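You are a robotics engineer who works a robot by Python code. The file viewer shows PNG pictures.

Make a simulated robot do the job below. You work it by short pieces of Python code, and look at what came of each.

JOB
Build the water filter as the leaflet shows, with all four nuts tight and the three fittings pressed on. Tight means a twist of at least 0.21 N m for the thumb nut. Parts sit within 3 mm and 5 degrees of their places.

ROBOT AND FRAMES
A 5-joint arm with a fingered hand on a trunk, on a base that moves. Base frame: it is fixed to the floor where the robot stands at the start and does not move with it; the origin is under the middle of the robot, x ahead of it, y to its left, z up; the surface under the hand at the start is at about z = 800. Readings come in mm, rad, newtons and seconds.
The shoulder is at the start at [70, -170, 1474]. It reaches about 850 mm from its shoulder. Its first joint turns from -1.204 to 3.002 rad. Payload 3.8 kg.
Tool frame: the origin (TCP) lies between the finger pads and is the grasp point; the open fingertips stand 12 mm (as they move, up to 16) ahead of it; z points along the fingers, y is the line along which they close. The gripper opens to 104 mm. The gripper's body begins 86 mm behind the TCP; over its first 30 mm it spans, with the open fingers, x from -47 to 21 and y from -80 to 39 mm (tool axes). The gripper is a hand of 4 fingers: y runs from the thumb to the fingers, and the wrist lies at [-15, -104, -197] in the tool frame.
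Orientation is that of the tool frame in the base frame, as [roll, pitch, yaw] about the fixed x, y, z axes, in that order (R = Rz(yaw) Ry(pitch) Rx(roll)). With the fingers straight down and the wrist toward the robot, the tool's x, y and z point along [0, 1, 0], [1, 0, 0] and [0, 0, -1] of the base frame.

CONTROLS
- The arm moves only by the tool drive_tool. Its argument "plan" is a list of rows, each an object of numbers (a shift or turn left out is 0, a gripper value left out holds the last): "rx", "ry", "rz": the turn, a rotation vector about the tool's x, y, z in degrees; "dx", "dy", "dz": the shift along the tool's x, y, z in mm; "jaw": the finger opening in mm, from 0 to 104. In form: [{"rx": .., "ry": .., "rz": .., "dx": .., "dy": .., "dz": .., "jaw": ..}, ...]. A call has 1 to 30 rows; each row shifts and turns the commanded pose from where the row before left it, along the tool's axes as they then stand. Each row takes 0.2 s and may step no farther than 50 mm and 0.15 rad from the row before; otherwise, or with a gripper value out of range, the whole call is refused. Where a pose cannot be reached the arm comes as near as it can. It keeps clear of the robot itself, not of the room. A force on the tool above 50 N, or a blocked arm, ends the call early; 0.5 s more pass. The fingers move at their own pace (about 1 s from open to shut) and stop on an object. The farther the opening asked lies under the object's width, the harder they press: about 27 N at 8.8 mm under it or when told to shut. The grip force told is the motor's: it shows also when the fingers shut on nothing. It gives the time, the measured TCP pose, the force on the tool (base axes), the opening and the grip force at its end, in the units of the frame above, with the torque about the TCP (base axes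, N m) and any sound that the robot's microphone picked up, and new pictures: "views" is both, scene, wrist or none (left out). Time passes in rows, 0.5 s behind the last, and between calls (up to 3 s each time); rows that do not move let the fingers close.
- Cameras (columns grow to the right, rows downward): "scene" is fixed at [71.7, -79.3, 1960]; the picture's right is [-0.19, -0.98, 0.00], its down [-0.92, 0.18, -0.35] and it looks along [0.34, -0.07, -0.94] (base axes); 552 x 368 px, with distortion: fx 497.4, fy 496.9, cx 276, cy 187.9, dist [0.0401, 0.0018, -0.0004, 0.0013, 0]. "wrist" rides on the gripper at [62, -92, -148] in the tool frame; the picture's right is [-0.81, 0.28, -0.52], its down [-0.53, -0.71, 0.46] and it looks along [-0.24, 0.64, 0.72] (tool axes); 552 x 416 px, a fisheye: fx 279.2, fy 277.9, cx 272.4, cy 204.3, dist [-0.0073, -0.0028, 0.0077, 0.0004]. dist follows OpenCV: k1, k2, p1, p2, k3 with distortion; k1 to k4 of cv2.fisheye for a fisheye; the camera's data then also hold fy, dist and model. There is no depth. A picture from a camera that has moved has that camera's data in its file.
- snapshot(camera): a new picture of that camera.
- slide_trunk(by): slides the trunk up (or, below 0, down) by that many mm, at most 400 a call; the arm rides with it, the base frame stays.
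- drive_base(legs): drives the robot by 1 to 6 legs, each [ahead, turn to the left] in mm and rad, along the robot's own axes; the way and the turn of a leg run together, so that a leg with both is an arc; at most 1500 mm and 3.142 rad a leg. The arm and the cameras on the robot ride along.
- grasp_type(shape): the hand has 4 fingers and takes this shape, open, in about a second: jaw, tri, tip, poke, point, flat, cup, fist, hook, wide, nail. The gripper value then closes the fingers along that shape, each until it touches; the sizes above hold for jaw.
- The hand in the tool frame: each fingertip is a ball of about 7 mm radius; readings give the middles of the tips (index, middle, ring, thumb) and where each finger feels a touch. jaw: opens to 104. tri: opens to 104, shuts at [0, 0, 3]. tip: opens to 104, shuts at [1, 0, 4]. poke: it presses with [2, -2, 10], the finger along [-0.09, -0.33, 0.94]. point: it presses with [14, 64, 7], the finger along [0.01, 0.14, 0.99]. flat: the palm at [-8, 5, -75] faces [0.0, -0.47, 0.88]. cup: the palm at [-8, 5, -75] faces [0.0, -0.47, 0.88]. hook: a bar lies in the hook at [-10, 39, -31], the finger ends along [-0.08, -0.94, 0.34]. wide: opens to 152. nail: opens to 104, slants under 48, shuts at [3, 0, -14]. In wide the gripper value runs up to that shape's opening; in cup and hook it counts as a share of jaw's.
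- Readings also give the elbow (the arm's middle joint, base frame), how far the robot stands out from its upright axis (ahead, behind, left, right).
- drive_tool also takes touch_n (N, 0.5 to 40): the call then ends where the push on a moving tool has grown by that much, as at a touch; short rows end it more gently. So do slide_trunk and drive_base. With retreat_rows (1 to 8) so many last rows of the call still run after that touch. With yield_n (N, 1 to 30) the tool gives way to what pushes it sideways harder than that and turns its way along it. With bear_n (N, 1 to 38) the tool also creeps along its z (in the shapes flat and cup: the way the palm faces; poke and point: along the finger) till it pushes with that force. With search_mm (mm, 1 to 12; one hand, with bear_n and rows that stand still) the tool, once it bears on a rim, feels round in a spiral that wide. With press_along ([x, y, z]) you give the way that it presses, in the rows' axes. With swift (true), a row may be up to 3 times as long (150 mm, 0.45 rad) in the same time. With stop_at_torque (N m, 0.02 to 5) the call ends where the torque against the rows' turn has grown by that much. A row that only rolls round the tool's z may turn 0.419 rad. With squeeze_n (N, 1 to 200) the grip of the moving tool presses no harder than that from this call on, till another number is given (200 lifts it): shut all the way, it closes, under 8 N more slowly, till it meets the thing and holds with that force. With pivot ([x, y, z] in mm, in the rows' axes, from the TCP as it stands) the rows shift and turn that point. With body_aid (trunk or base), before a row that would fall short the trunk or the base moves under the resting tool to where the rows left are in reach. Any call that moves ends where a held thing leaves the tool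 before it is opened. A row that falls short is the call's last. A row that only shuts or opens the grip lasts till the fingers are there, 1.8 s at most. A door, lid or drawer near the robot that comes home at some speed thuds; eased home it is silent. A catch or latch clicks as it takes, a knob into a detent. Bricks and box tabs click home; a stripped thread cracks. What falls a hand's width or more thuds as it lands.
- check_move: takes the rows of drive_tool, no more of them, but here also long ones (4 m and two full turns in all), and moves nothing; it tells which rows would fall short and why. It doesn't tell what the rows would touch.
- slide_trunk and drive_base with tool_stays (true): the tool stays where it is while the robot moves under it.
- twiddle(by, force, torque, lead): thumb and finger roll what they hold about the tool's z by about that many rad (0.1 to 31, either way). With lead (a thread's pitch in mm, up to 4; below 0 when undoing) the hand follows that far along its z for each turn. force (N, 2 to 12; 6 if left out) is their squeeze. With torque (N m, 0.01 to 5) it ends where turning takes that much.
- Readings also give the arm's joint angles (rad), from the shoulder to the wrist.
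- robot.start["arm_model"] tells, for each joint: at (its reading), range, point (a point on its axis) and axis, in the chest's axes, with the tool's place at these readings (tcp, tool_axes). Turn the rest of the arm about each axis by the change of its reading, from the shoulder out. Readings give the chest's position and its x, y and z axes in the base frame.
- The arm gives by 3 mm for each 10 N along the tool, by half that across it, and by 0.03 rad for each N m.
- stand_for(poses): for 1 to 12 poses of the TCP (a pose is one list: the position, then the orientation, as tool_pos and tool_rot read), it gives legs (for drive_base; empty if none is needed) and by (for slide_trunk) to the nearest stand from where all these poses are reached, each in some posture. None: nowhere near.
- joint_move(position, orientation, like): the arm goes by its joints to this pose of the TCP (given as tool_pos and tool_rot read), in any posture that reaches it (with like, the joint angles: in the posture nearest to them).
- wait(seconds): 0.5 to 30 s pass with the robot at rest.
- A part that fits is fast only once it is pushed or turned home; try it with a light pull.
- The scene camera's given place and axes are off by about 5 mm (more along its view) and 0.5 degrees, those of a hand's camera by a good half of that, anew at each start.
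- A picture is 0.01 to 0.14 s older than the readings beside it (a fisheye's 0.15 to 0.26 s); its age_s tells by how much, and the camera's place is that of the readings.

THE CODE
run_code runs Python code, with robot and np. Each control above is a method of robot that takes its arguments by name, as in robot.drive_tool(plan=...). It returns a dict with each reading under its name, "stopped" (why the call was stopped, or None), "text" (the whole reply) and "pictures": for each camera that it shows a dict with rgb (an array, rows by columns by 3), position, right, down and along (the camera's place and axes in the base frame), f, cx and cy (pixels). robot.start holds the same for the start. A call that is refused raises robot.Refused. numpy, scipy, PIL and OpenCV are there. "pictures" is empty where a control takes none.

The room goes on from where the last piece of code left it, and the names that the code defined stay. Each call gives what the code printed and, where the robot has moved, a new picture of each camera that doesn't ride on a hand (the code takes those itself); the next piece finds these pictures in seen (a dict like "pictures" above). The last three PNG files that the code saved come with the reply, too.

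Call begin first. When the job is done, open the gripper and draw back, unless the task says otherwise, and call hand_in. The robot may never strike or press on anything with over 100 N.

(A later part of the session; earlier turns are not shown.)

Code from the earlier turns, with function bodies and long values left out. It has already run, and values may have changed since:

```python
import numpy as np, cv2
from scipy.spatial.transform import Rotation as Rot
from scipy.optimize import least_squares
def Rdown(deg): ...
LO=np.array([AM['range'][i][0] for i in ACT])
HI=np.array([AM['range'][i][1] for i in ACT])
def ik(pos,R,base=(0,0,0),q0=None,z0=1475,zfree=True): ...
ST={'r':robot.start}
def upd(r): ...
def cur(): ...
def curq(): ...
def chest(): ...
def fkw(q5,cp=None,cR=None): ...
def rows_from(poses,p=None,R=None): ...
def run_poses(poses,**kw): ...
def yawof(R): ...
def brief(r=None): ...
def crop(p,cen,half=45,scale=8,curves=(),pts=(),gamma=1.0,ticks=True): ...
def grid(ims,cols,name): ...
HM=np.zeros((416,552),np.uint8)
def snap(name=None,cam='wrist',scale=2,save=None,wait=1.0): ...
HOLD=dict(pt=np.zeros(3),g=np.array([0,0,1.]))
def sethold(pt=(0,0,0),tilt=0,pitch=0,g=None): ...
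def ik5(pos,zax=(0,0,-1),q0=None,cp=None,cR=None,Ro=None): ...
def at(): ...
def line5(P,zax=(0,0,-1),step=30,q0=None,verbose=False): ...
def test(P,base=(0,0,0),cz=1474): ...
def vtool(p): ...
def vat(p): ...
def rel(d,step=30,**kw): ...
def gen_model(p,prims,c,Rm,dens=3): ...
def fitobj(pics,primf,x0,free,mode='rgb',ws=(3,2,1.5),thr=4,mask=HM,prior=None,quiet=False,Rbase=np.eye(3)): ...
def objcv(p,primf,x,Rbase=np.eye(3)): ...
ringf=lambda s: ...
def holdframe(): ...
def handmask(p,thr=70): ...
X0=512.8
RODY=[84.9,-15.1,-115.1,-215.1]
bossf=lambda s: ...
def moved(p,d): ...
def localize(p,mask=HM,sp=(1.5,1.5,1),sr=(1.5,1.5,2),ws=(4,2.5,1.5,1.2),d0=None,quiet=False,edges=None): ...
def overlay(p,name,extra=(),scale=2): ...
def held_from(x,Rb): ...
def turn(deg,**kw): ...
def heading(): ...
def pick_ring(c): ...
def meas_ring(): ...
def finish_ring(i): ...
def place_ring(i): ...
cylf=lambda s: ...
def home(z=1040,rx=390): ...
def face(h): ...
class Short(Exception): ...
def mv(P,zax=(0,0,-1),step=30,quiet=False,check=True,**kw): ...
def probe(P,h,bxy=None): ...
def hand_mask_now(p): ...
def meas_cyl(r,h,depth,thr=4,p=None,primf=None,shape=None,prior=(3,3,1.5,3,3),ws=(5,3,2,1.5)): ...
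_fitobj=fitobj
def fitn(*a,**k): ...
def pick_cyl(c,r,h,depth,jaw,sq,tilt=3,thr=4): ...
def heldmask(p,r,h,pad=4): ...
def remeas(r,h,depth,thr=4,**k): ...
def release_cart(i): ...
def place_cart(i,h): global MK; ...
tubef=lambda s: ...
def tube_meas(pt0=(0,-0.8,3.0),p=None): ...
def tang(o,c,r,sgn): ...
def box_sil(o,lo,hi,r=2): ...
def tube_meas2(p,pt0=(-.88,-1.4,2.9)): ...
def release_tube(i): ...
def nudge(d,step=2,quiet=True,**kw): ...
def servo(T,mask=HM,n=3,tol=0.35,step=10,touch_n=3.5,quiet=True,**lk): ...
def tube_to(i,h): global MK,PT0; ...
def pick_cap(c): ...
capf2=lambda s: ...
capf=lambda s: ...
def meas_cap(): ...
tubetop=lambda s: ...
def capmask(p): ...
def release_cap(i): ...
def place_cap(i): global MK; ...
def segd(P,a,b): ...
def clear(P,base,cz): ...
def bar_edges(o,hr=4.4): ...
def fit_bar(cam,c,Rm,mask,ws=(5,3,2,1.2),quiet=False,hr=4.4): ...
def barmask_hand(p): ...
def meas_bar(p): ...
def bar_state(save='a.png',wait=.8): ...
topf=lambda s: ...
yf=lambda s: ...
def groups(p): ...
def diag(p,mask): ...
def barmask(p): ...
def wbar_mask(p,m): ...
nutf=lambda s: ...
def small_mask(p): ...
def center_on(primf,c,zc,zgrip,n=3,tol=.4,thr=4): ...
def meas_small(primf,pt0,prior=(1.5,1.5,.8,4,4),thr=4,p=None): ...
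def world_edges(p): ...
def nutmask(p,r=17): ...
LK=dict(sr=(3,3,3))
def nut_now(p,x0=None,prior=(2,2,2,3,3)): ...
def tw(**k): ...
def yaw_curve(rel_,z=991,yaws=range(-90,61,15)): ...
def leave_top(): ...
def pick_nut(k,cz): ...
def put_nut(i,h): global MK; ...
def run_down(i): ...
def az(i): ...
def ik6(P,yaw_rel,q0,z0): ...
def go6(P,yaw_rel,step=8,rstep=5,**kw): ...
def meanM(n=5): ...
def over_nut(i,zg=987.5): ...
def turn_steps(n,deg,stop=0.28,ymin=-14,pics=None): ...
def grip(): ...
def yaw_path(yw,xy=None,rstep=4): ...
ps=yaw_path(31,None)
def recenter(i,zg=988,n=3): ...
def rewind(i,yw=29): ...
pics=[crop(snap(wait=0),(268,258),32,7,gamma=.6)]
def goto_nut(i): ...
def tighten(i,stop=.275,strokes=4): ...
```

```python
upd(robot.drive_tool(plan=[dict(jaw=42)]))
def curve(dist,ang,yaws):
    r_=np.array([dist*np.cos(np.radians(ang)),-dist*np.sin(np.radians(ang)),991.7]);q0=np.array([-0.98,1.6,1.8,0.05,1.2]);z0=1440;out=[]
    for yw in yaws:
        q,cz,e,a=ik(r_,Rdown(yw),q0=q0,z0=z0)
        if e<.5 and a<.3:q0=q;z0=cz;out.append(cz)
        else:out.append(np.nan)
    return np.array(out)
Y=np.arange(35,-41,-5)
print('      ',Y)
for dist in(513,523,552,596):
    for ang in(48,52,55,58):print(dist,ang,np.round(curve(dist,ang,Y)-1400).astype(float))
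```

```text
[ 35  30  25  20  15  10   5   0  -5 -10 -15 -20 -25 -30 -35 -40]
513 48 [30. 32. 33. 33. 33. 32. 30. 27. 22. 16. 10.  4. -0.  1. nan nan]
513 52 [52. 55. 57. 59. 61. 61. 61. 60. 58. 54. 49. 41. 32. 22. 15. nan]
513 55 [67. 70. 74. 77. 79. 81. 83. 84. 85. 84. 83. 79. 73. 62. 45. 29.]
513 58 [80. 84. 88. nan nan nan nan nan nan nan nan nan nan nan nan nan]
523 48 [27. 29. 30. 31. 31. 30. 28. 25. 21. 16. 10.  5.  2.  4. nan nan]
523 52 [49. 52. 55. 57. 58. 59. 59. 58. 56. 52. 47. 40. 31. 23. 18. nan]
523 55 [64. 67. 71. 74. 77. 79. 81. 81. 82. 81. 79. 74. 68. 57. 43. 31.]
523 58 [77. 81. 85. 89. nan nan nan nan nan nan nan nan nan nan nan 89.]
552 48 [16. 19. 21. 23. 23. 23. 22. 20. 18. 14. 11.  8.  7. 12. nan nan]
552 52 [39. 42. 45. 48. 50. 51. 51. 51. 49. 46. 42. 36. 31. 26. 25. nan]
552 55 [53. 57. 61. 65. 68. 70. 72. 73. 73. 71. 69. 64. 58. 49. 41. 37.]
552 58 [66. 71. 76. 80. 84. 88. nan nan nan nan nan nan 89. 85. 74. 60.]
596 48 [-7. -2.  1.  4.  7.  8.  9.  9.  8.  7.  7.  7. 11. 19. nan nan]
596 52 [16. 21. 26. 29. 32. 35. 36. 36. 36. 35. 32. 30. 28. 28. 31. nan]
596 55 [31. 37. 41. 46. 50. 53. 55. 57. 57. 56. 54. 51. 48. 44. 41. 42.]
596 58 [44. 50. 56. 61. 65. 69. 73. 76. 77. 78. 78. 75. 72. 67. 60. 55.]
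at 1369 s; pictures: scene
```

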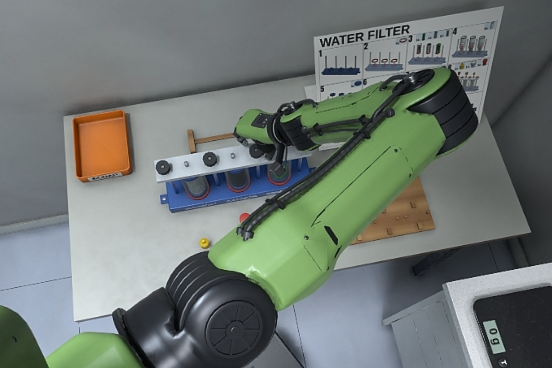

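```python
SET={0:(48,33,6),1:(48,31,5),2:(48,26,-1),3:(48,15,-20)}
def turn_steps(n,deg,stop=0.28,ymin=-14,pics=None):
    M=np.zeros(3);F=np.zeros(3);hits=0;hist=[]
    for k in range(n):
        if yawof(cur()[1])-heading()-deg<ymin-1:break
        d=cur()[1].T@np.r_[np.clip(0.09*F[:2],-.6,.6),0]/2
        r=upd(robot.drive_tool(plan=[dict(rz=deg/2,dx=float(d[0]),dy=float(d[1]))]*2,pivot=[float(HOLD['pt'][0]),float(HOLD['pt'][1]),0.],stop_at_torque=0.3))
        M,F=meanM(5);print('yaw %.1f'%(yawof(cur()[1])-heading()),'Mz %.3f'%M[2],'F',F.round(1),'op',ST['r']['opening'],r['stopped'] or '', [l for l in r['text'].split('\n') if 'reach' in l or 'sound' in l or 'crack' in l] or '')
        if pics is not None:pics.append(crop(snap(wait=0),(268,258),32,6,gamma=.6))
        hist.append(M[2]);hits+=M[2]>=stop
        if hits>=2 or M[2]>=.325 or r['stopped']:return True
    return False
def goto_nut(i):
    ang,y0,y1=SET[i]
    upd(robot.drive_tool(plan=[dict(jaw=42)]))
    upd(robot.slide_trunk(by=float(min(1486-chest()[0][2],1026-at()[2]))))
    run_poses(yaw_path(y0));assert at()[2]>1012,at()
    h=az(i)+ang
    if abs(h-heading())>.7:upd(robot.drive_base(legs=[[0,float(np.radians(h-heading()))]]))
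    print('heading',heading(),h)
    ps=yaw_path(y0,(X0,RODY[i]));lo=min(p_[2] for p_,R_ in ps)
    if lo<1016:
        upd(robot.slide_trunk(by=float(1018-lo)));ps=yaw_path(y0,(X0,RODY[i]))
    assert min(p_[2] for p_,R_ in ps)>1012,[p_[2] for p_,R_ in ps]
    run_poses(ps)
    if at()[2]>1012:upd(robot.slide_trunk(by=float(1008-at()[2])))
    p=localize(snap(),HM,**LK);v=vat(p);e=np.array([X0,RODY[i]])-v[:2];assert np.linalg.norm(e)<6
    run_poses(yaw_path(y0,at()[:2]+e));dz=v[2]-(p['tool'][0]+p['tool'][1]@HOLD['pt'])[2]
    r=upd(robot.slide_trunk(by=float(988-at()[2]-dz),touch_n=4));assert not r['stopped'],r['stopped']
    return recenter(i,zg=987.5)
def rewind(i):
    upd(robot.drive_tool(plan=[dict(jaw=42)]))
    upd(robot.slide_trunk(by=2))
    r=run_poses(yaw_path(SET[i][1]),touch_n=5);assert not r['stopped']
    return recenter(i,zg=987.5)
def tighten(i,stop=.275,strokes=5):
    pics=[]
    for s in range(strokes):
        if s:rewind(i)
        grip();pp=[]
        done=turn_steps(12,4,stop=stop,ymin=SET[i][2],pics=pp);pics=pp
        if done:break
    grid(pics,4,'a.png');return done
_fitn=fitn
def nut_now(p,x0=None,prior=(2,2,2,3,3)):
    t,R=vtool(p);c=t+R@HOLD['pt'] if x0 is None else np.array(x0,float)
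    x=_fitobj([p],nutf,np.r_[c,0,0,0],range(5),ws=(4,3,2,1.5,1),mask=small_mask(p),prior=list(prior),quiet=True)
    return x,crop(p,(265,258),45,7,objcv(p,nutf,x),gamma=.6)
goto_nut(2);print(tighten(2,strokes=2))
```

```text
heading 26.308810579928714 26.32015139103931
loc d [-1.724  0.917  0.04  -3.234  0.565  0.029] n 549 inl 470 med 0.22 | held at [ 512.73  -113.676 1007.009] tilt [0.009 0.033]
err [-0.186  0.5   -1.205]
err [ 0.335 -0.284 -0.196]
gripped 21.8 [-0.02   0.015 -0.045] [-1.45  -2.275  1.15 ]
yaw 22.3 Mz -0.014 F [-2.8 -2.6  6. ] op 21.5  
yaw 18.6 Mz 0.066 F [-3.6 -3.7  8.2] op 21.3  
yaw 16.4 Mz 0.196 F [-2.3 -3.4  6.6] op 20.9  
yaw 12.4 Mz 0.254 F [-1.6 -5.3 10.2] op 21.5  
yaw 8.6 Mz 0.334 F [-1.1 -4.8  8. ] op 21.5  
True
at 1400 s; pictures: scene, a.png
```

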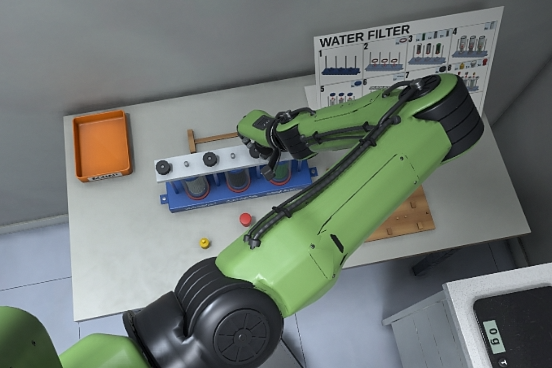

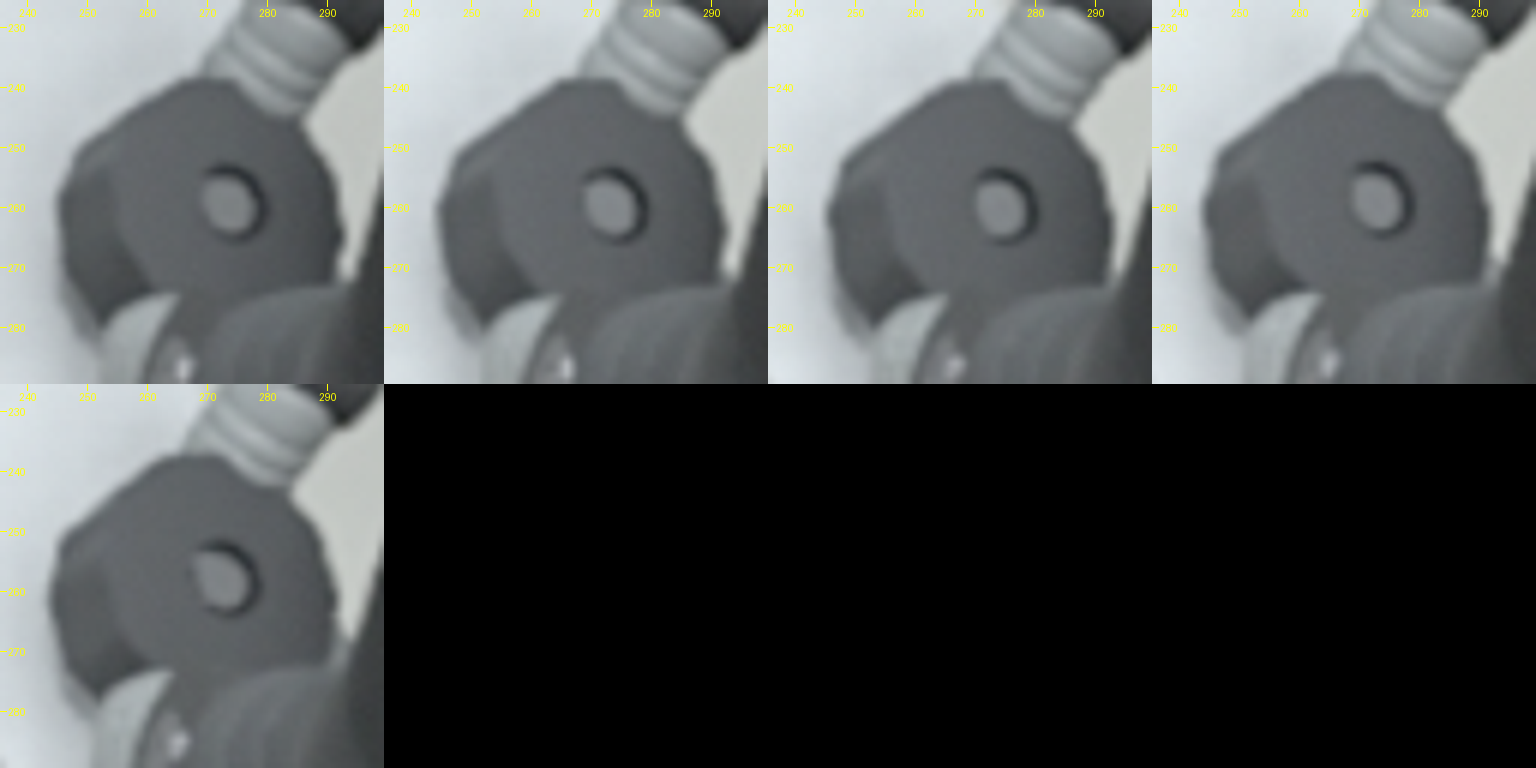

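```python
import inspect
im=goto_nut(3)
print(heading(),curq(),chest()[0])
p=snap('w.png')
try:
    im.save('a.png')
except Exception as e: print(type(im),e)
```

```text
heading 17.20636071417111 17.256927471606716
loc d [-0.904 -0.195 -0.408  1.38   0.084  2.316] n 591 inl 487 med 0.2 | held at [ 513.586 -215.602 1007.891] tilt [ 0.047 -0.109]
err [-0.41  -0.292 -2.567]
err [ 0.141 -0.196 -0.042]
17.199192801598148 [-0.911  1.731  1.749 -0.019  1.531] [   0.7   88.6 1404.9]
at 1414 s; pictures: scene, a.png
```

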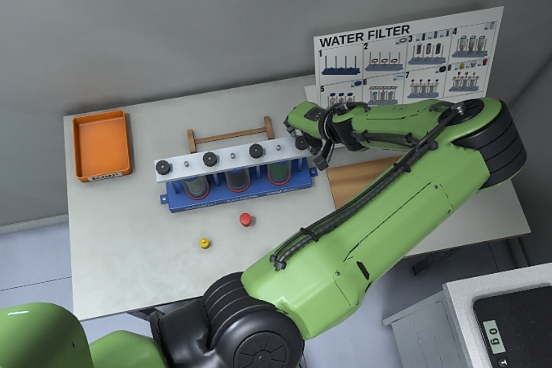

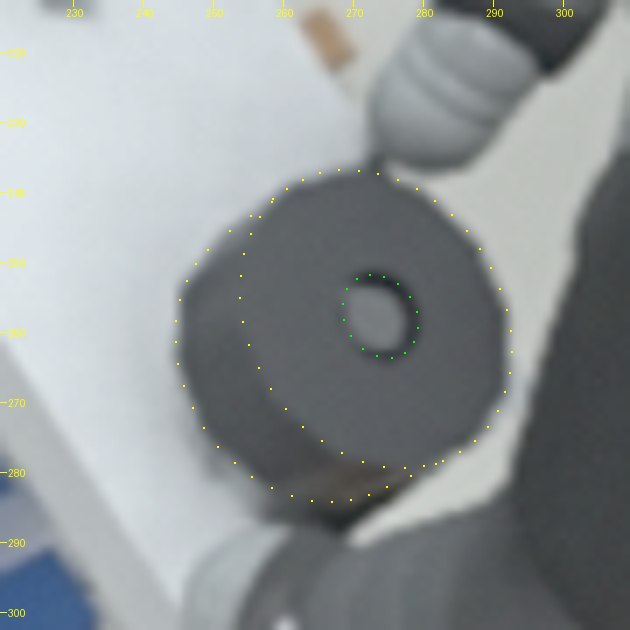

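```python
print(tighten(3,strokes=2))
```

```text
gripped 22.1 [-0.01   0.015  0.08 ] [ 0.35 -1.05  0.  ]
yaw 11.1 Mz 0.128 F [-1.7 -2.6  1.5] op 21.5  
yaw 7.1 Mz 0.108 F [-2.9 -3.7  5.3] op 22.0  
yaw 3.2 Mz 0.176 F [-2.6 -1.8  4.6] op 21.6  
yaw -1.0 Mz 0.170 F [-2.   0.2  4.6] op 21.5  
yaw -4.8 Mz 0.192 F [-0.1  2.   0.7] op 21.5  
yaw -8.6 Mz 0.196 F [-0.5  1.3  2.3] op 21.5  
yaw -12.5 Mz 0.198 F [0.5 3.1 0.3] op 21.5  
yaw -16.9 Mz 0.190 F [1.9 2.2 2. ] op 21.5  
yaw -20.7 Mz 0.240 F [-0.9  0.7  0.3] op 21.4  
err [ 0.741 -0.946 -1.133]
err [-0.206  0.162 -0.665]
gripped 22.5 [-0.003  0.015 -0.095] [-0.25 -1.75 -0.05]
yaw 10.9 Mz -0.002 F [-2.2 -3.1  2.5] op 22.1  
yaw 7.3 Mz 0.132 F [-2.2 -3.5  4.2] op 22.2  
yaw 3.5 Mz 0.242 F [-2.1 -2.4  5.5] op 21.7  
yaw -0.6 Mz 0.268 F [-2.1 -3.1  6. ] op 22.0  
yaw -4.8 Mz 0.282 F [-1.8 -3.1  5.2] op 21.7  
yaw -8.8 Mz 0.238 F [-1.2 -1.6  3.9] op 21.5  
yaw -12.5 Mz 0.268 F [ 0.2  3.1 -0. ] op 21.4  
yaw -16.7 Mz 0.282 F [ 0.8  3.9 -0.2] op 21.1  
True
at 1483 s; pictures: scene, a.png
```

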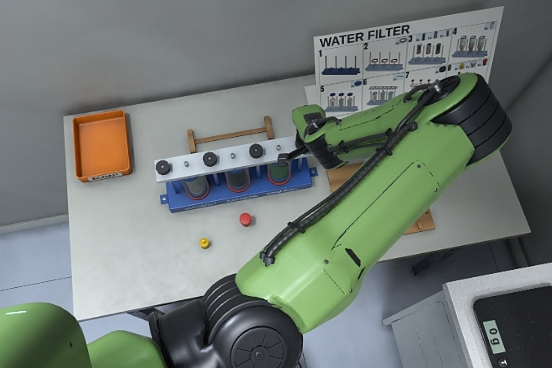

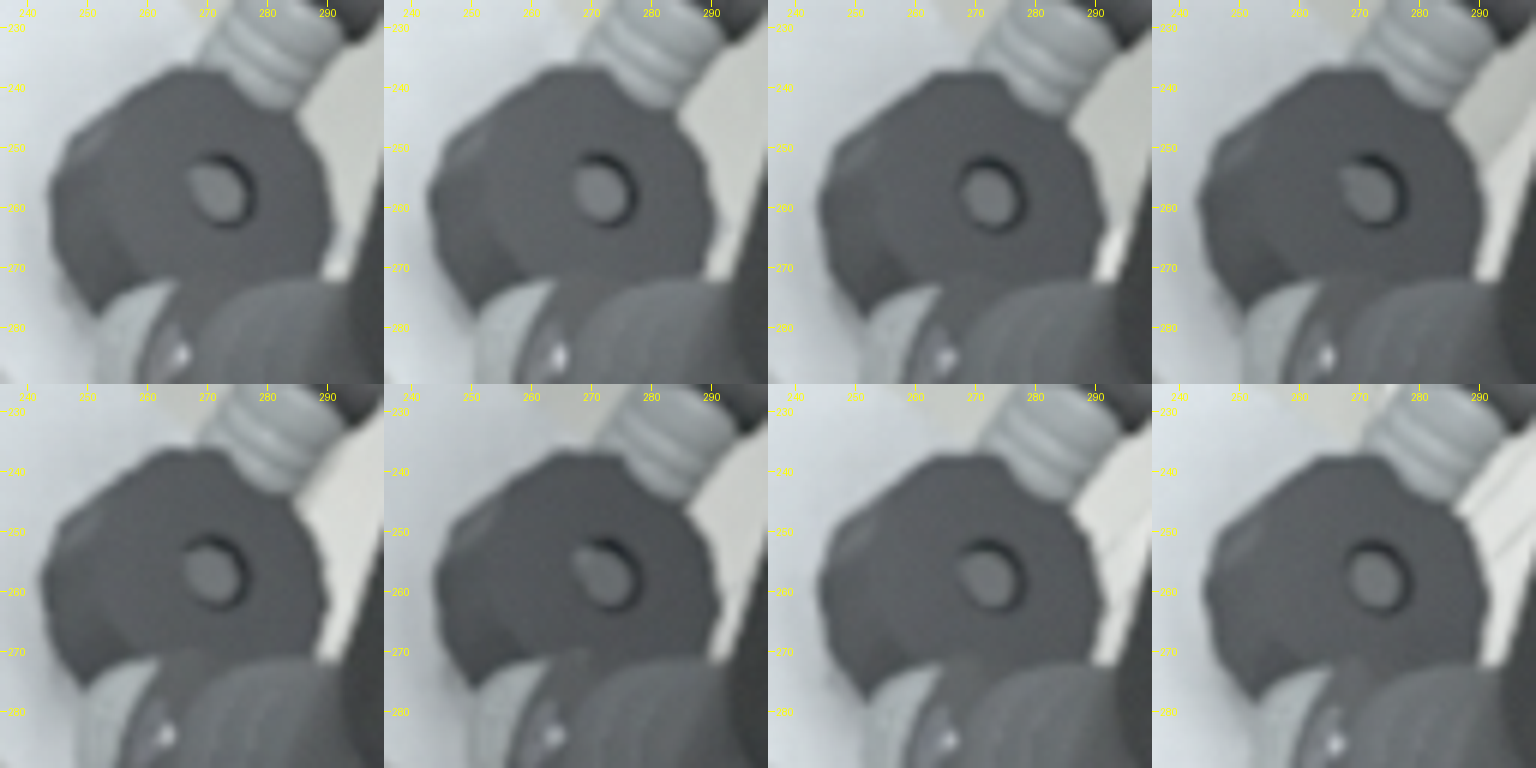

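```python
im=goto_nut(0)
print(heading(),curq(),chest()[0])
im.save('a.png');print(meanM(5))
```

```text
heading 47.569448575387625 47.55290974173054
loc d [-3.075  1.01   0.109 -0.541 -2.138  1.006] n 260 inl 233 med 0.16 | held at [ 510.323   84.421 1008.177] tilt [0.292 0.043]
err [-0.842 -0.414 -0.554]
err [-0.031  0.334  0.463]
47.56135387109949 [-0.974  1.66   1.873  0.031  1.189] [  -0.3   87.3 1429.3]
(array([-0.004, -0.008, -0.002]), array([ 0.28,  0.04, -0.14]))
at 1504 s; pictures: scene, a.png
```

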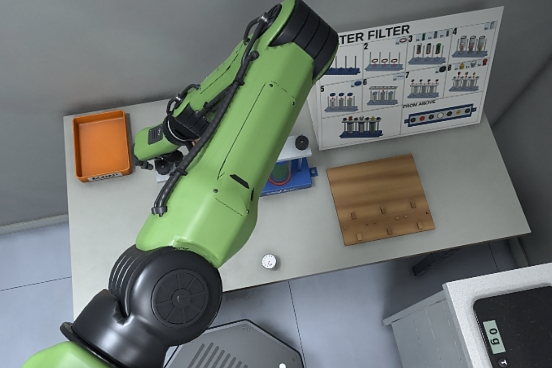

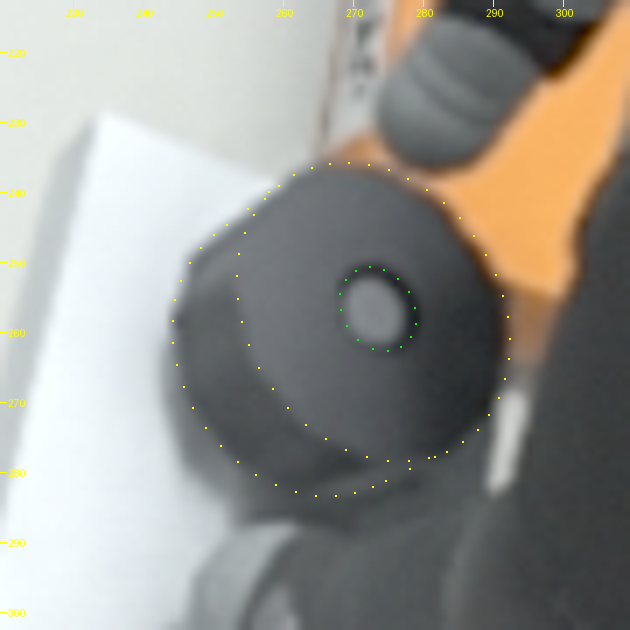

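```python
print(tighten(0,strokes=3))
```

```text
gripped 20.3 [0.018 0.    0.03 ] [-0.325  0.525  0.025]
yaw 29.4 Mz 0.096 F [-1.  -2.2  0.8] op 20.3  
yaw 25.4 Mz 0.182 F [-0.3 -0.7  2.6] op 20.4  
yaw 23.3 Mz 0.168 F [-0.4 -2.9  4.7] op 20.4  
yaw 19.5 Mz 0.182 F [-0.8 -3.3  6.6] op 20.7  
yaw 15.5 Mz 0.116 F [ 1.5 -3.8  7. ] op 20.7  
yaw 11.4 Mz 0.112 F [ 1.3 -4.6  5.2] op 20.3  
yaw 7.4 Mz 0.184 F [ 2.6 -3.8  3.4] op 19.7  
err [-2.616  0.969 -1.52 ]
err [-0.032  0.156 -0.272]
gripped 20.9 [ 0.028 -0.035 -0.065] [1.35 0.6  0.2 ]
yaw 28.9 Mz 0.006 F [-0.  -1.5  2.9] op 21.0  
yaw 25.0 Mz 0.050 F [ 1.2 -2.   6.3] op 21.0  
yaw 21.5 Mz 0.184 F [ 1.2 -3.5  7.5] op 21.1  
yaw 19.5 Mz 0.220 F [ 1.5 -4.4  7.7] op 21.7  
yaw 15.2 Mz 0.236 F [ 0.8 -3.6  6.9] op 21.7  
yaw 11.4 Mz 0.196 F [ 1.7 -4.   7.1] op 21.2  
yaw 7.7 Mz 0.228 F [0.8 1.3 1.7] op 20.9  
err [ 0.198  0.672 -1.996]
err [-0.621 -0.16   0.295]
gripped 19.7 [ 0.025 -0.015 -0.077] [2.725 0.35  0.525]
yaw 28.8 Mz -0.010 F [ 2.7 -0.8  2.7] op 19.0  
yaw 25.1 Mz 0.090 F [ 2.4 -2.3  6.2] op 19.7  
yaw 21.0 Mz 0.170 F [ 4.2 -4.3  7.3] op 19.8  
yaw 17.3 Mz 0.248 F [ 4.4 -4.4  4.5] op 19.6  
yaw 12.9 Mz 0.272 F [ 4.4 -4.8  5.9] op 18.9  
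yaw 9.2 Mz 0.254 F [ 3.6 -4.4  4. ] op 18.9  
yaw 4.5 Mz 0.034 F [ 6.7 -8.4  1.3] op 18.2  
False
at 1596 s; pictures: scene, a.png
```

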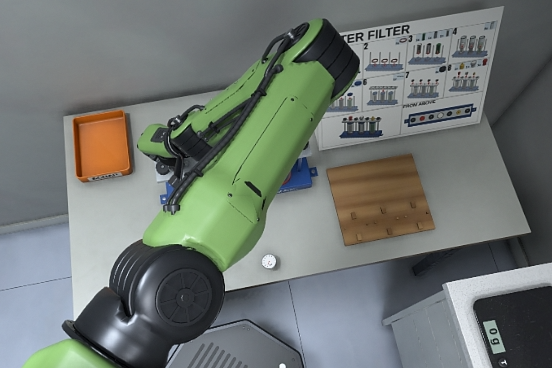

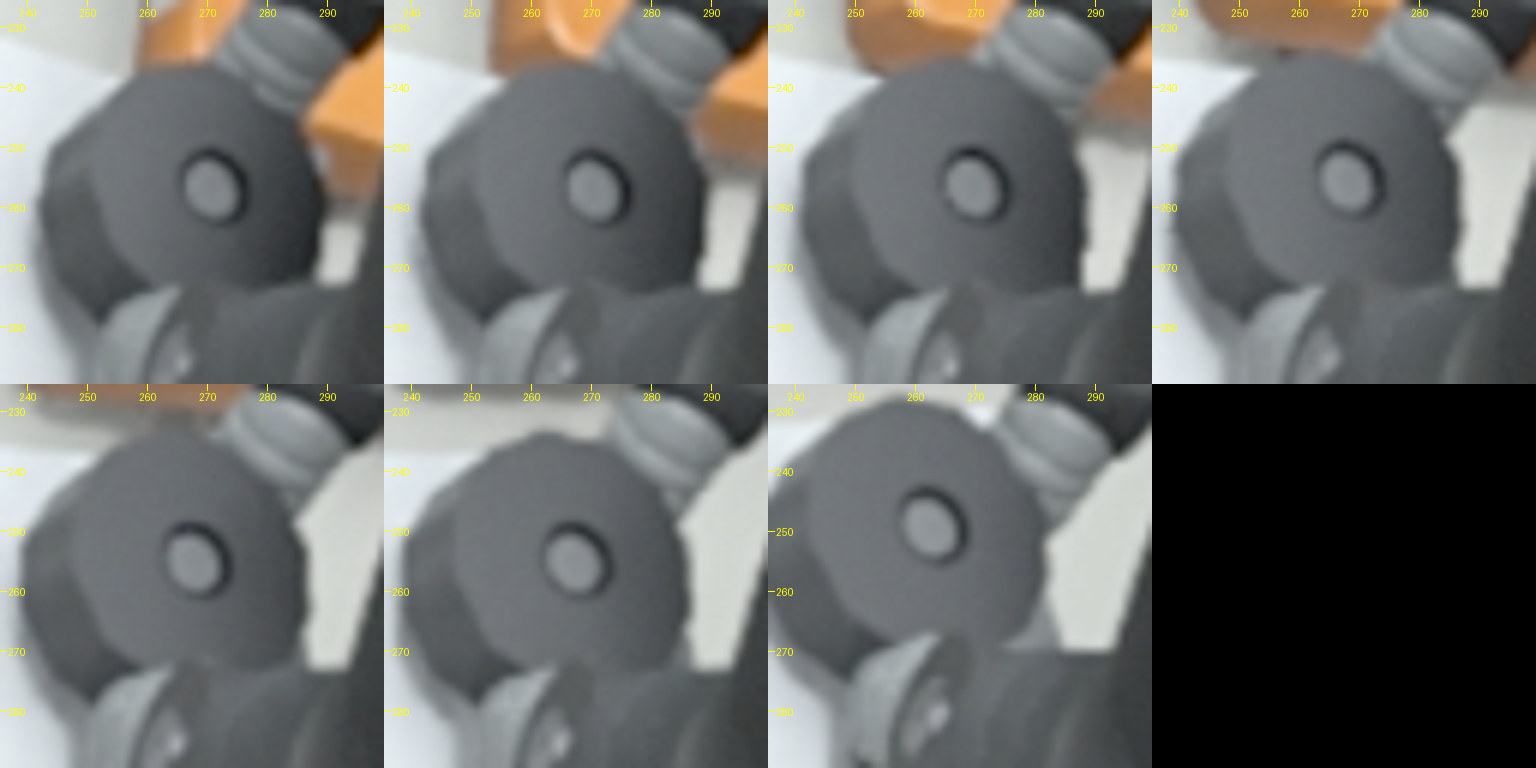

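```python
im=rewind(0)
print(HOLD, curq())
upd(robot.drive_tool(plan=[dict(dx=0.4),dict(dx=0.4)]))
grip()
pics=[crop(snap(wait=0),(268,258),32,6,gamma=.6)]
def turn2(n,deg,stop=0.28,ymin=-14,pics=None):
    M=np.zeros(3);F=np.zeros(3);hits=0
    for k in range(n):
        if yawof(cur()[1])-heading()-deg<ymin-1:break
        Ft=cur()[1].T@np.r_[F[:2],0]
        d=np.array([0.,np.clip(0.09*Ft[1],-.6,.6)])/2
        r=upd(robot.drive_tool(plan=[dict(rz=deg/2,dx=float(d[0]),dy=float(d[1]))]*2,pivot=[float(HOLD['pt'][0]),float(HOLD['pt'][1]),0.],stop_at_torque=0.3))
        M,F=meanM(6);print('yaw %.1f'%(yawof(cur()[1])-heading()),'Mz %.3f'%M[2],'Ft',(cur()[1].T@F).round(1),'op',ST['r']['opening'],r['stopped'] or '')
        if pics is not None:pics.append(crop(snap(wait=0),(268,258),32,6,gamma=.6))
        hits+=M[2]>=stop
        if hits>=2 or M[2]>=.325 or r['stopped']:return True
    return False
print(turn2(8,4,stop=.275,ymin=6,pics=pics))
grid(pics,4,'a.png')
```

```text
err [-7.455  6.093 -0.149]
Traceback (most recent call last):
  File "code109", line 1, in <module>
    im=rewind(0)
  File "code103", line 36, in rewind
    return recenter(i,zg=987.5)
  File "code100", line 7, in recenter
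    assert np.linalg.norm(e[:2])<4.5 and abs(e[2])<12
           ^^^^^^^^^^^^^^^^^^^^^^^^^^^^^^^^^^^^^^^^^^
AssertionError
at 1602 s; pictures: scene
```

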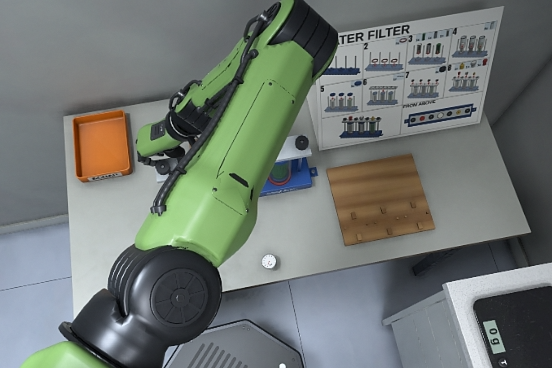

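```python
p=snap('w.png',wait=.7);print(meanM(5),at(),ST['r']['opening'])
p=localize(p,nutmask(p,19),**LK);x,im=nut_now(p,(X0,RODY[0],986.8),prior=(1,1,1,1,1));print(x,vat(p));im.save('a.png')
```

```text
(array([-0.004, -0.008,  0.002]), array([-0.18, -0.22, -0.02])) [522.662  77.869 987.4  ] 41.4
loc d [-2.896  0.567 -0.703  0.976 -1.708 -0.692] n 247 inl 206 med 0.17 | held at [519.555  78.163 987.607] tilt [ 0.22  -0.207]
[511.56   83.735 988.347  -0.134  -0.637   0.   ] [519.555  78.163 987.607]
at 1605 s; pictures: scene, a.png
```

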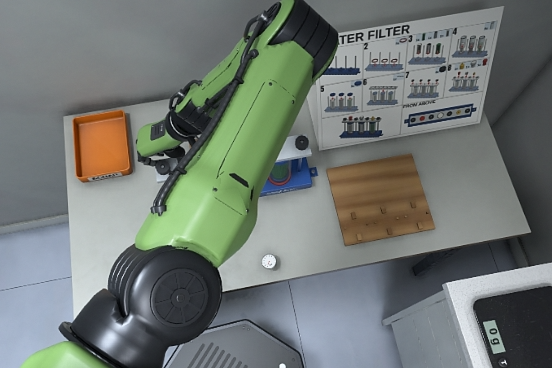

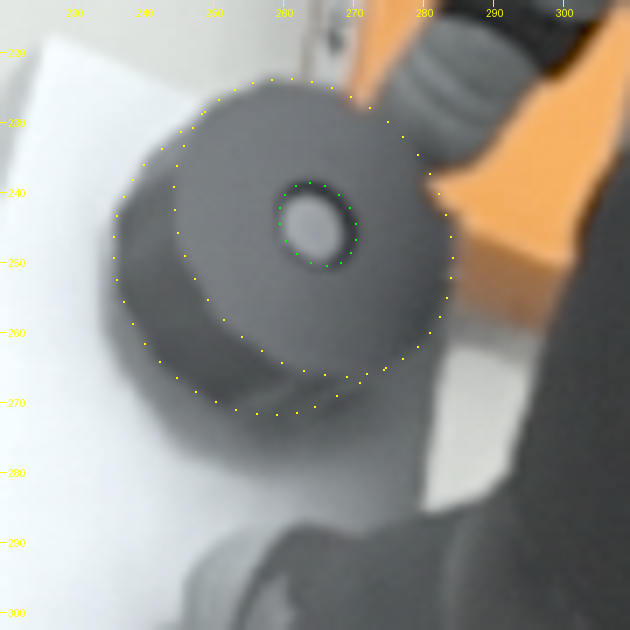

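```python
e=np.array([512.2,84.3])-vat(p)[:2]
ps=yaw_path(SET[0][1],at()[:2]+e);dz=ps[-1][0][2]-cur()[0][2];print(dz)
run_poses(ps,touch_n=4)
im=recenter(0,zg=987.5)
print(HOLD, curq())
upd(robot.drive_tool(plan=[dict(dx=0.4),dict(dx=0.4)]))
grip()
pics=[crop(snap(wait=0),(268,258),32,6,gamma=.6)]
def turn2(n,deg,stop=0.28,ymin=-14,pics=None):
    M=np.zeros(3);F=np.zeros(3);hits=0
    for k in range(n):
        if yawof(cur()[1])-heading()-deg<ymin-1:break
        Ft=cur()[1].T@np.r_[F[:2],0]
        d=np.array([0.,np.clip(0.09*Ft[1],-.6,.6)])/2
        r=upd(robot.drive_tool(plan=[dict(rz=deg/2,dx=float(d[0]),dy=float(d[1]))]*2,pivot=[float(HOLD['pt'][0]),float(HOLD['pt'][1]),0.],stop_at_torque=0.3))
        M,F=meanM(6);print('yaw %.1f'%(yawof(cur()[1])-heading()),'Mz %.3f'%M[2],'Ft',(cur()[1].T@F).round(1),'op',ST['r']['opening'],r['stopped'] or '')
        if pics is not None:pics.append(crop(snap(wait=0),(268,258),32,6,gamma=.6))
        hits+=M[2]>=stop
        if hits>=2 or M[2]>=.325 or r['stopped']:return True
    return False
print(turn2(8,4,stop=.275,ymin=6,pics=pics))
grid(pics,4,'a.png')
```

```text
1.9761859098896366
err [ 0.522 -0.047 -1.99 ]
err [ 0.151 -0.241  0.134]
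{'pt': array([ 0.5, -0.3,  3.7]), 'g': array([0., 0., 1.])} [-0.977  1.672  1.871  0.04   1.203]
gripped 20.6 [ 0.005 -0.005 -0.035] [ 0.075 -1.75  -0.025]
yaw 29.0 Mz 0.020 Ft [ 1.1 -3.9 -2.1] op 20.6 
yaw 25.5 Mz 0.127 Ft [ 0.6 -3.7 -4.2] op 20.2 
yaw 23.4 Mz 0.235 Ft [ 0.2 -4.  -5.2] op 20.8 
yaw 19.4 Mz 0.293 Ft [-0.2 -1.4 -4.4] op 20.9 
yaw 15.5 Mz 0.315 Ft [-1.2 -2.9 -5.6] op 20.5 
True
at 1632 s; pictures: scene, a.png
```

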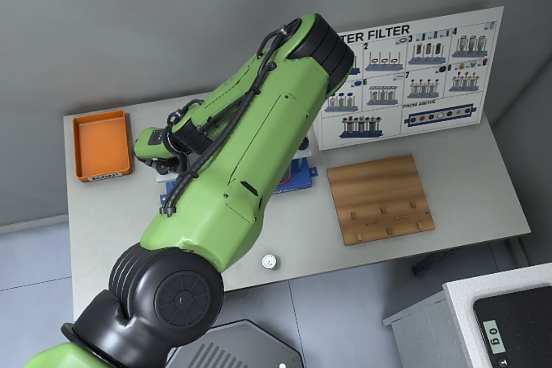

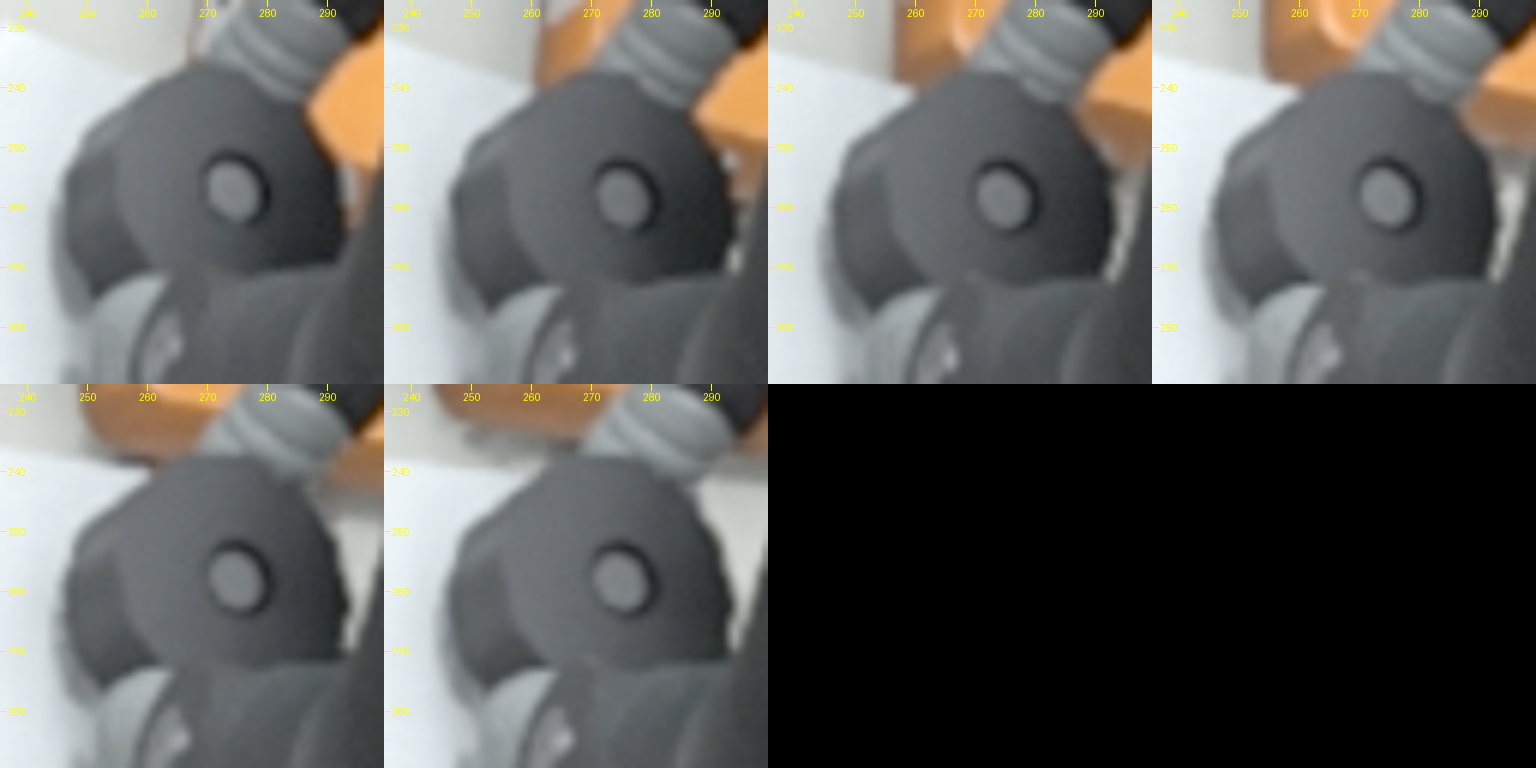

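```python
def recheck(i):
    im=goto_nut(i)
    upd(robot.drive_tool(plan=[dict(dx=0.3),dict(dx=0.3)]))
    grip()
    pics=[crop(snap(wait=0),(268,258),32,6,gamma=.6)]
    d=turn2(7,4,stop=.275,ymin=SET[i][2],pics=pics);grid(pics,4,'a.png');return d
print(recheck(1))
```

```text
heading 36.583421135566944 36.5845743450665
loc d [-1.636 -0.268  0.007 -0.685 -1.876 -0.348] n 423 inl 381 med 0.18 | held at [ 510.165  -15.199 1008.58 ] tilt [ 0.06  -0.053]
err [-0.776 -0.053 -1.299]
err [0.371 0.026 0.531]
gripped 23.1 [ 0.     0.003 -0.013] [ 1.575 -0.05   0.325]
yaw 27.3 Mz 0.142 Ft [-0.4 -2.5 -1.2] op 22.5 
yaw 23.6 Mz 0.217 Ft [-0.8 -4.  -6.1] op 21.7 
yaw 21.4 Mz 0.227 Ft [-0.2 -4.1 -6.7] op 22.3 
yaw 17.4 Mz 0.263 Ft [-1.1 -4.2 -7.5] op 22.3 
yaw 13.7 Mz 0.285 Ft [-2.9 -3.2 -6.8] op 22.3 
yaw 9.5 Mz 0.253 Ft [-1.9 -0.6 -2.7] op 22.1 
yaw 5.2 Mz 0.145 Ft [-3.9  0.9 -2.7] op 21.4 
False
at 1675 s; pictures: scene, a.png
```

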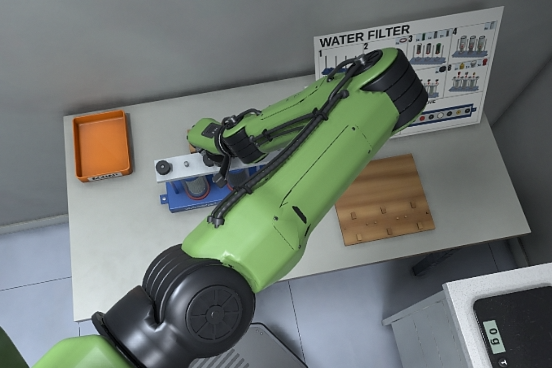

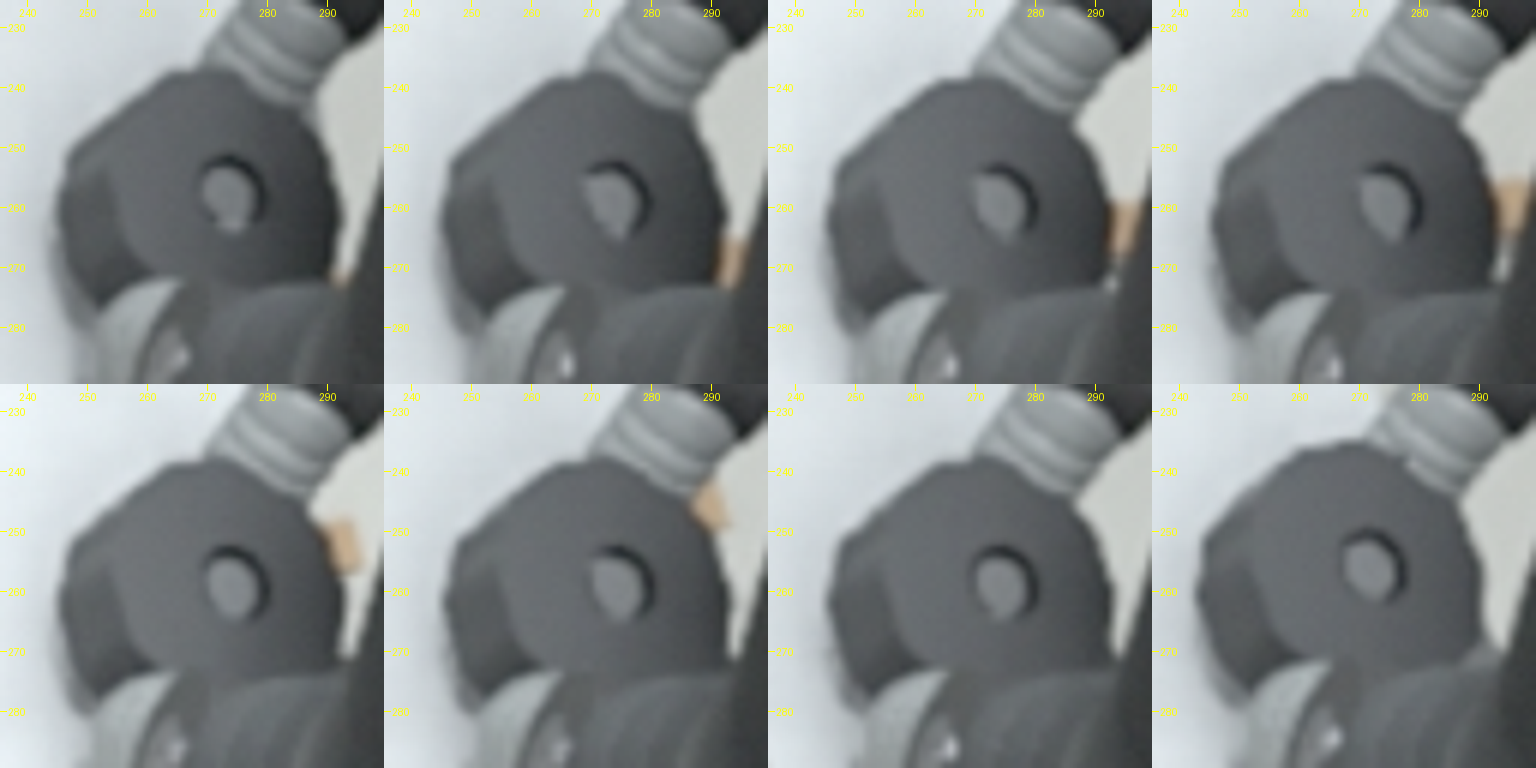

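```python
print(ST['r']['text'][:900])
def turn2(n,deg,stop=0.28,ymin=-14,pics=None):
    M=np.zeros(3);F=np.zeros(3);hits=0
    for k in range(n):
        if yawof(cur()[1])-heading()-deg<ymin-1:break
        Ft=cur()[1].T@np.r_[F[:2],0]
        d=np.array([0.,np.clip(0.09*Ft[1],-.6,.6)])/2
        r=upd(robot.drive_tool(plan=[dict(rz=deg/2,dx=float(d[0]),dy=float(d[1]))]*2,pivot=[float(HOLD['pt'][0]),float(HOLD['pt'][1]),0.],stop_at_torque=0.3))
        M,F=meanM(6);print('yaw %.1f'%(yawof(cur()[1])-heading()),'Mz %.3f'%M[2],'Ft',(cur()[1].T@F).round(1),'op',ST['r']['opening'],r['stopped'] or '',[l for l in r['text'].split('\n') if 'sound' in l.lower() or 'crack' in l or 'heard' in l] or '')
        if pics is not None:pics.append(crop(snap(wait=0),(268,258),32,6,gamma=.6))
        hits+=M[2]>=stop
        if hits>=2 or M[2]>=.315 or r['stopped']:return True
    return False
im=rewind(1)
upd(robot.drive_tool(plan=[dict(dx=0.3),dict(dx=0.3)]))
grip()
pics=[crop(snap(wait=0),(268,258),32,6,gamma=.6)]
print(turn2(6,4,stop=.275,ymin=SET[1][2],pics=pics));grid(pics,4,'a.png')
```

```text
time: 1675.1
tool_pos: [514.7, -17.0, 990.5]
tool_rot: [3.137, 0.004, 2.3]
wrist_force: [3.4, -2.2, 1.7]
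mean force: [3.13, -2.58, 2.53]
moment: [0.03, 0.0, 0.18]
opening: 21.4
grasp_force: 26.0
shape: tip
fingertips: [[-0.7, 18.0, 3.4], [-7.9, -2.8, -58.2], [-25.1, -4.2, -66.4], [0.6, -18.1, 1.9]]
touch: [[1.3, 14.4, 4.2], -, -, [2.0, -13.9, 1.6]]
joint angles: [-0.925, 1.559, 0.0, 2.014, 0.0, -0.391, 1.484]
elbow: [372.9, -268.5, 1403.5]
trunk travel left (down, up): [-880.0, 60.0]
robot x, y, heading: [3.3, 89.4, 0.641]
stands out: [394.0, 272.0, 309.0, 574.0]
chest position: [0.8, 88.3, 1427.8]
chest axes: [[0.8028, 0.5963, 0.0], [-0.5963, 0.8028, 0.0008], [0.0005, -0.0007, 1.0]]
err [-0.464  1.417 -0.892]
err [-0.277 -0.739 -0.127]
err [0.781 0.79  0.244]
gripped 24.1 [ 0.045 -0.02  -0.062] [ 3.55 -0.95  0.3 ]
yaw 27.1 Mz 0.033 Ft [-4.5 -3.5 -5.1] op 22.1  
yaw 23.6 Mz 0.122 Ft [-3.7 -3.4 -4.5] op 21.1  
yaw 21.3 Mz 0.202 Ft [-1.5 -2.4 -4.4] op 20.7  
yaw 17.7 Mz 0.177 Ft [-1.2 -2.7 -5.1] op 20.7  
yaw 13.7 Mz 0.282 Ft [ 0.4 -1.7 -1.9] op 20.8  
yaw 9.6 Mz 0.320 Ft [ 0.4  0.9 -2.1] op 20.7  
True
at 1710 s; pictures: scene, a.png
```

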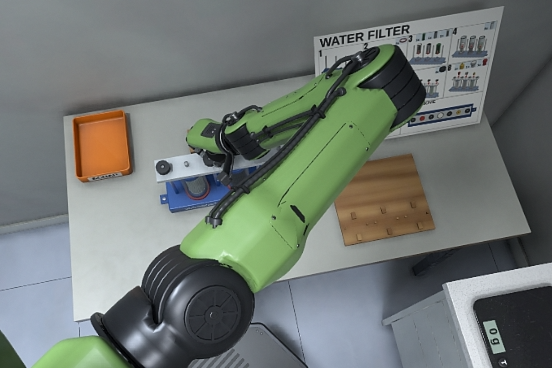

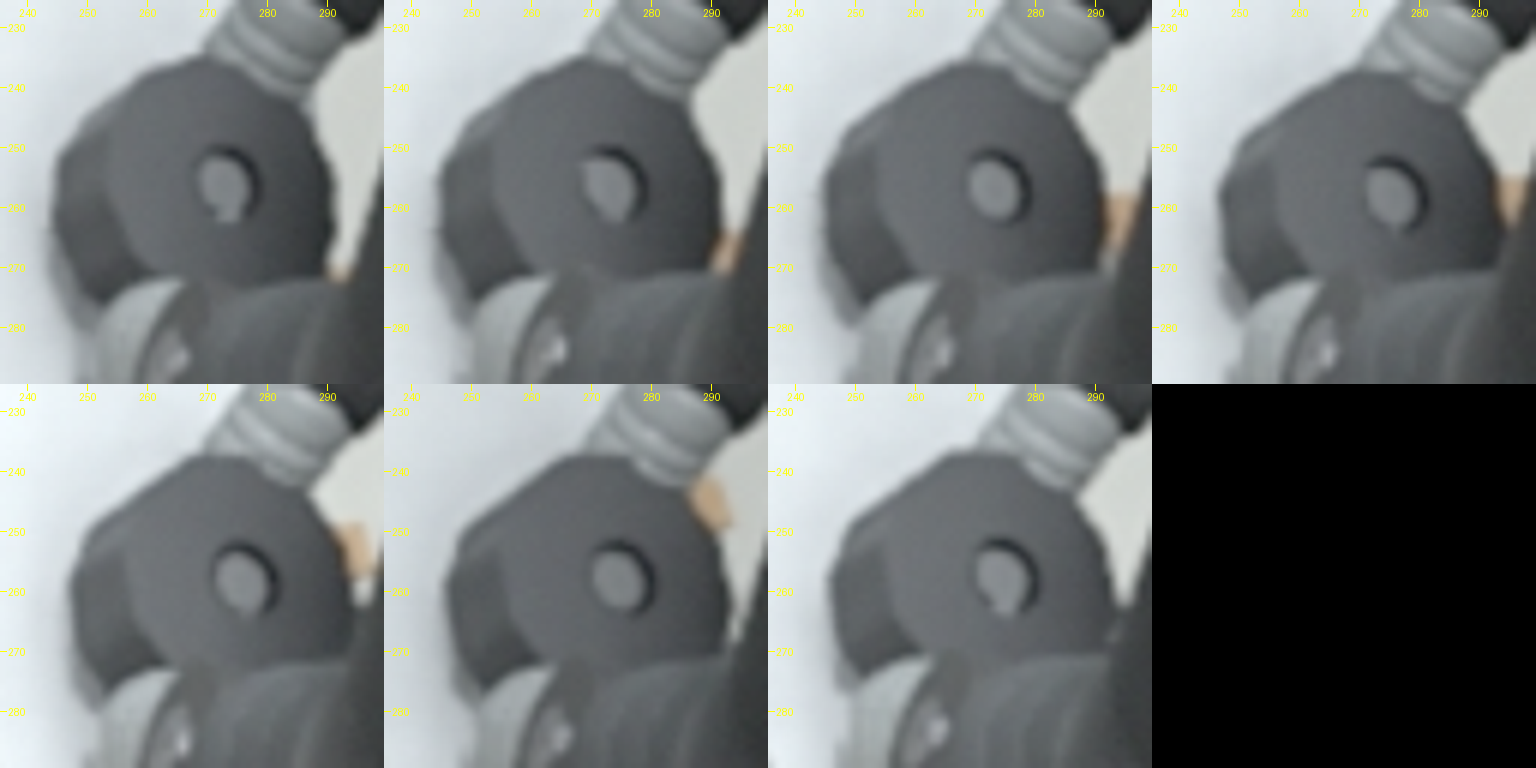

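```python
print(recheck(2))
```

```text
heading 26.390814738775475 26.413158725352005
loc d [-0.745  0.732  0.589 -2.146 -1.088  2.54 ] n 551 inl 464 med 0.22 | held at [ 512.739 -114.266 1008.306] tilt [ 0.241 -0.246]
err [-0.509 -0.245 -0.285]
gripped 21.4 [ 0.013 -0.02  -0.075] [ 1.325 -0.3   -0.075]
yaw 22.2 Mz 0.015 Ft [-0.9 -2.4 -0.8] op 21.5  
yaw 18.5 Mz 0.128 Ft [-1.9 -2.  -4.1] op 21.0  
yaw 16.6 Mz 0.230 Ft [-2.1 -1.3 -5. ] op 21.0  
yaw 12.4 Mz 0.212 Ft [-1.2 -1.8 -4.5] op 21.0  
yaw 8.6 Mz 0.180 Ft [-0.8 -2.1 -3.5] op 21.0  
yaw 4.4 Mz 0.250 Ft [-0.2 -0.3 -1.1] op 21.2  
yaw 0.4 Mz 0.273 Ft [ 0.7  1.3 -0.1] op 20.8  
False
at 1752 s; pictures: scene, a.png
```

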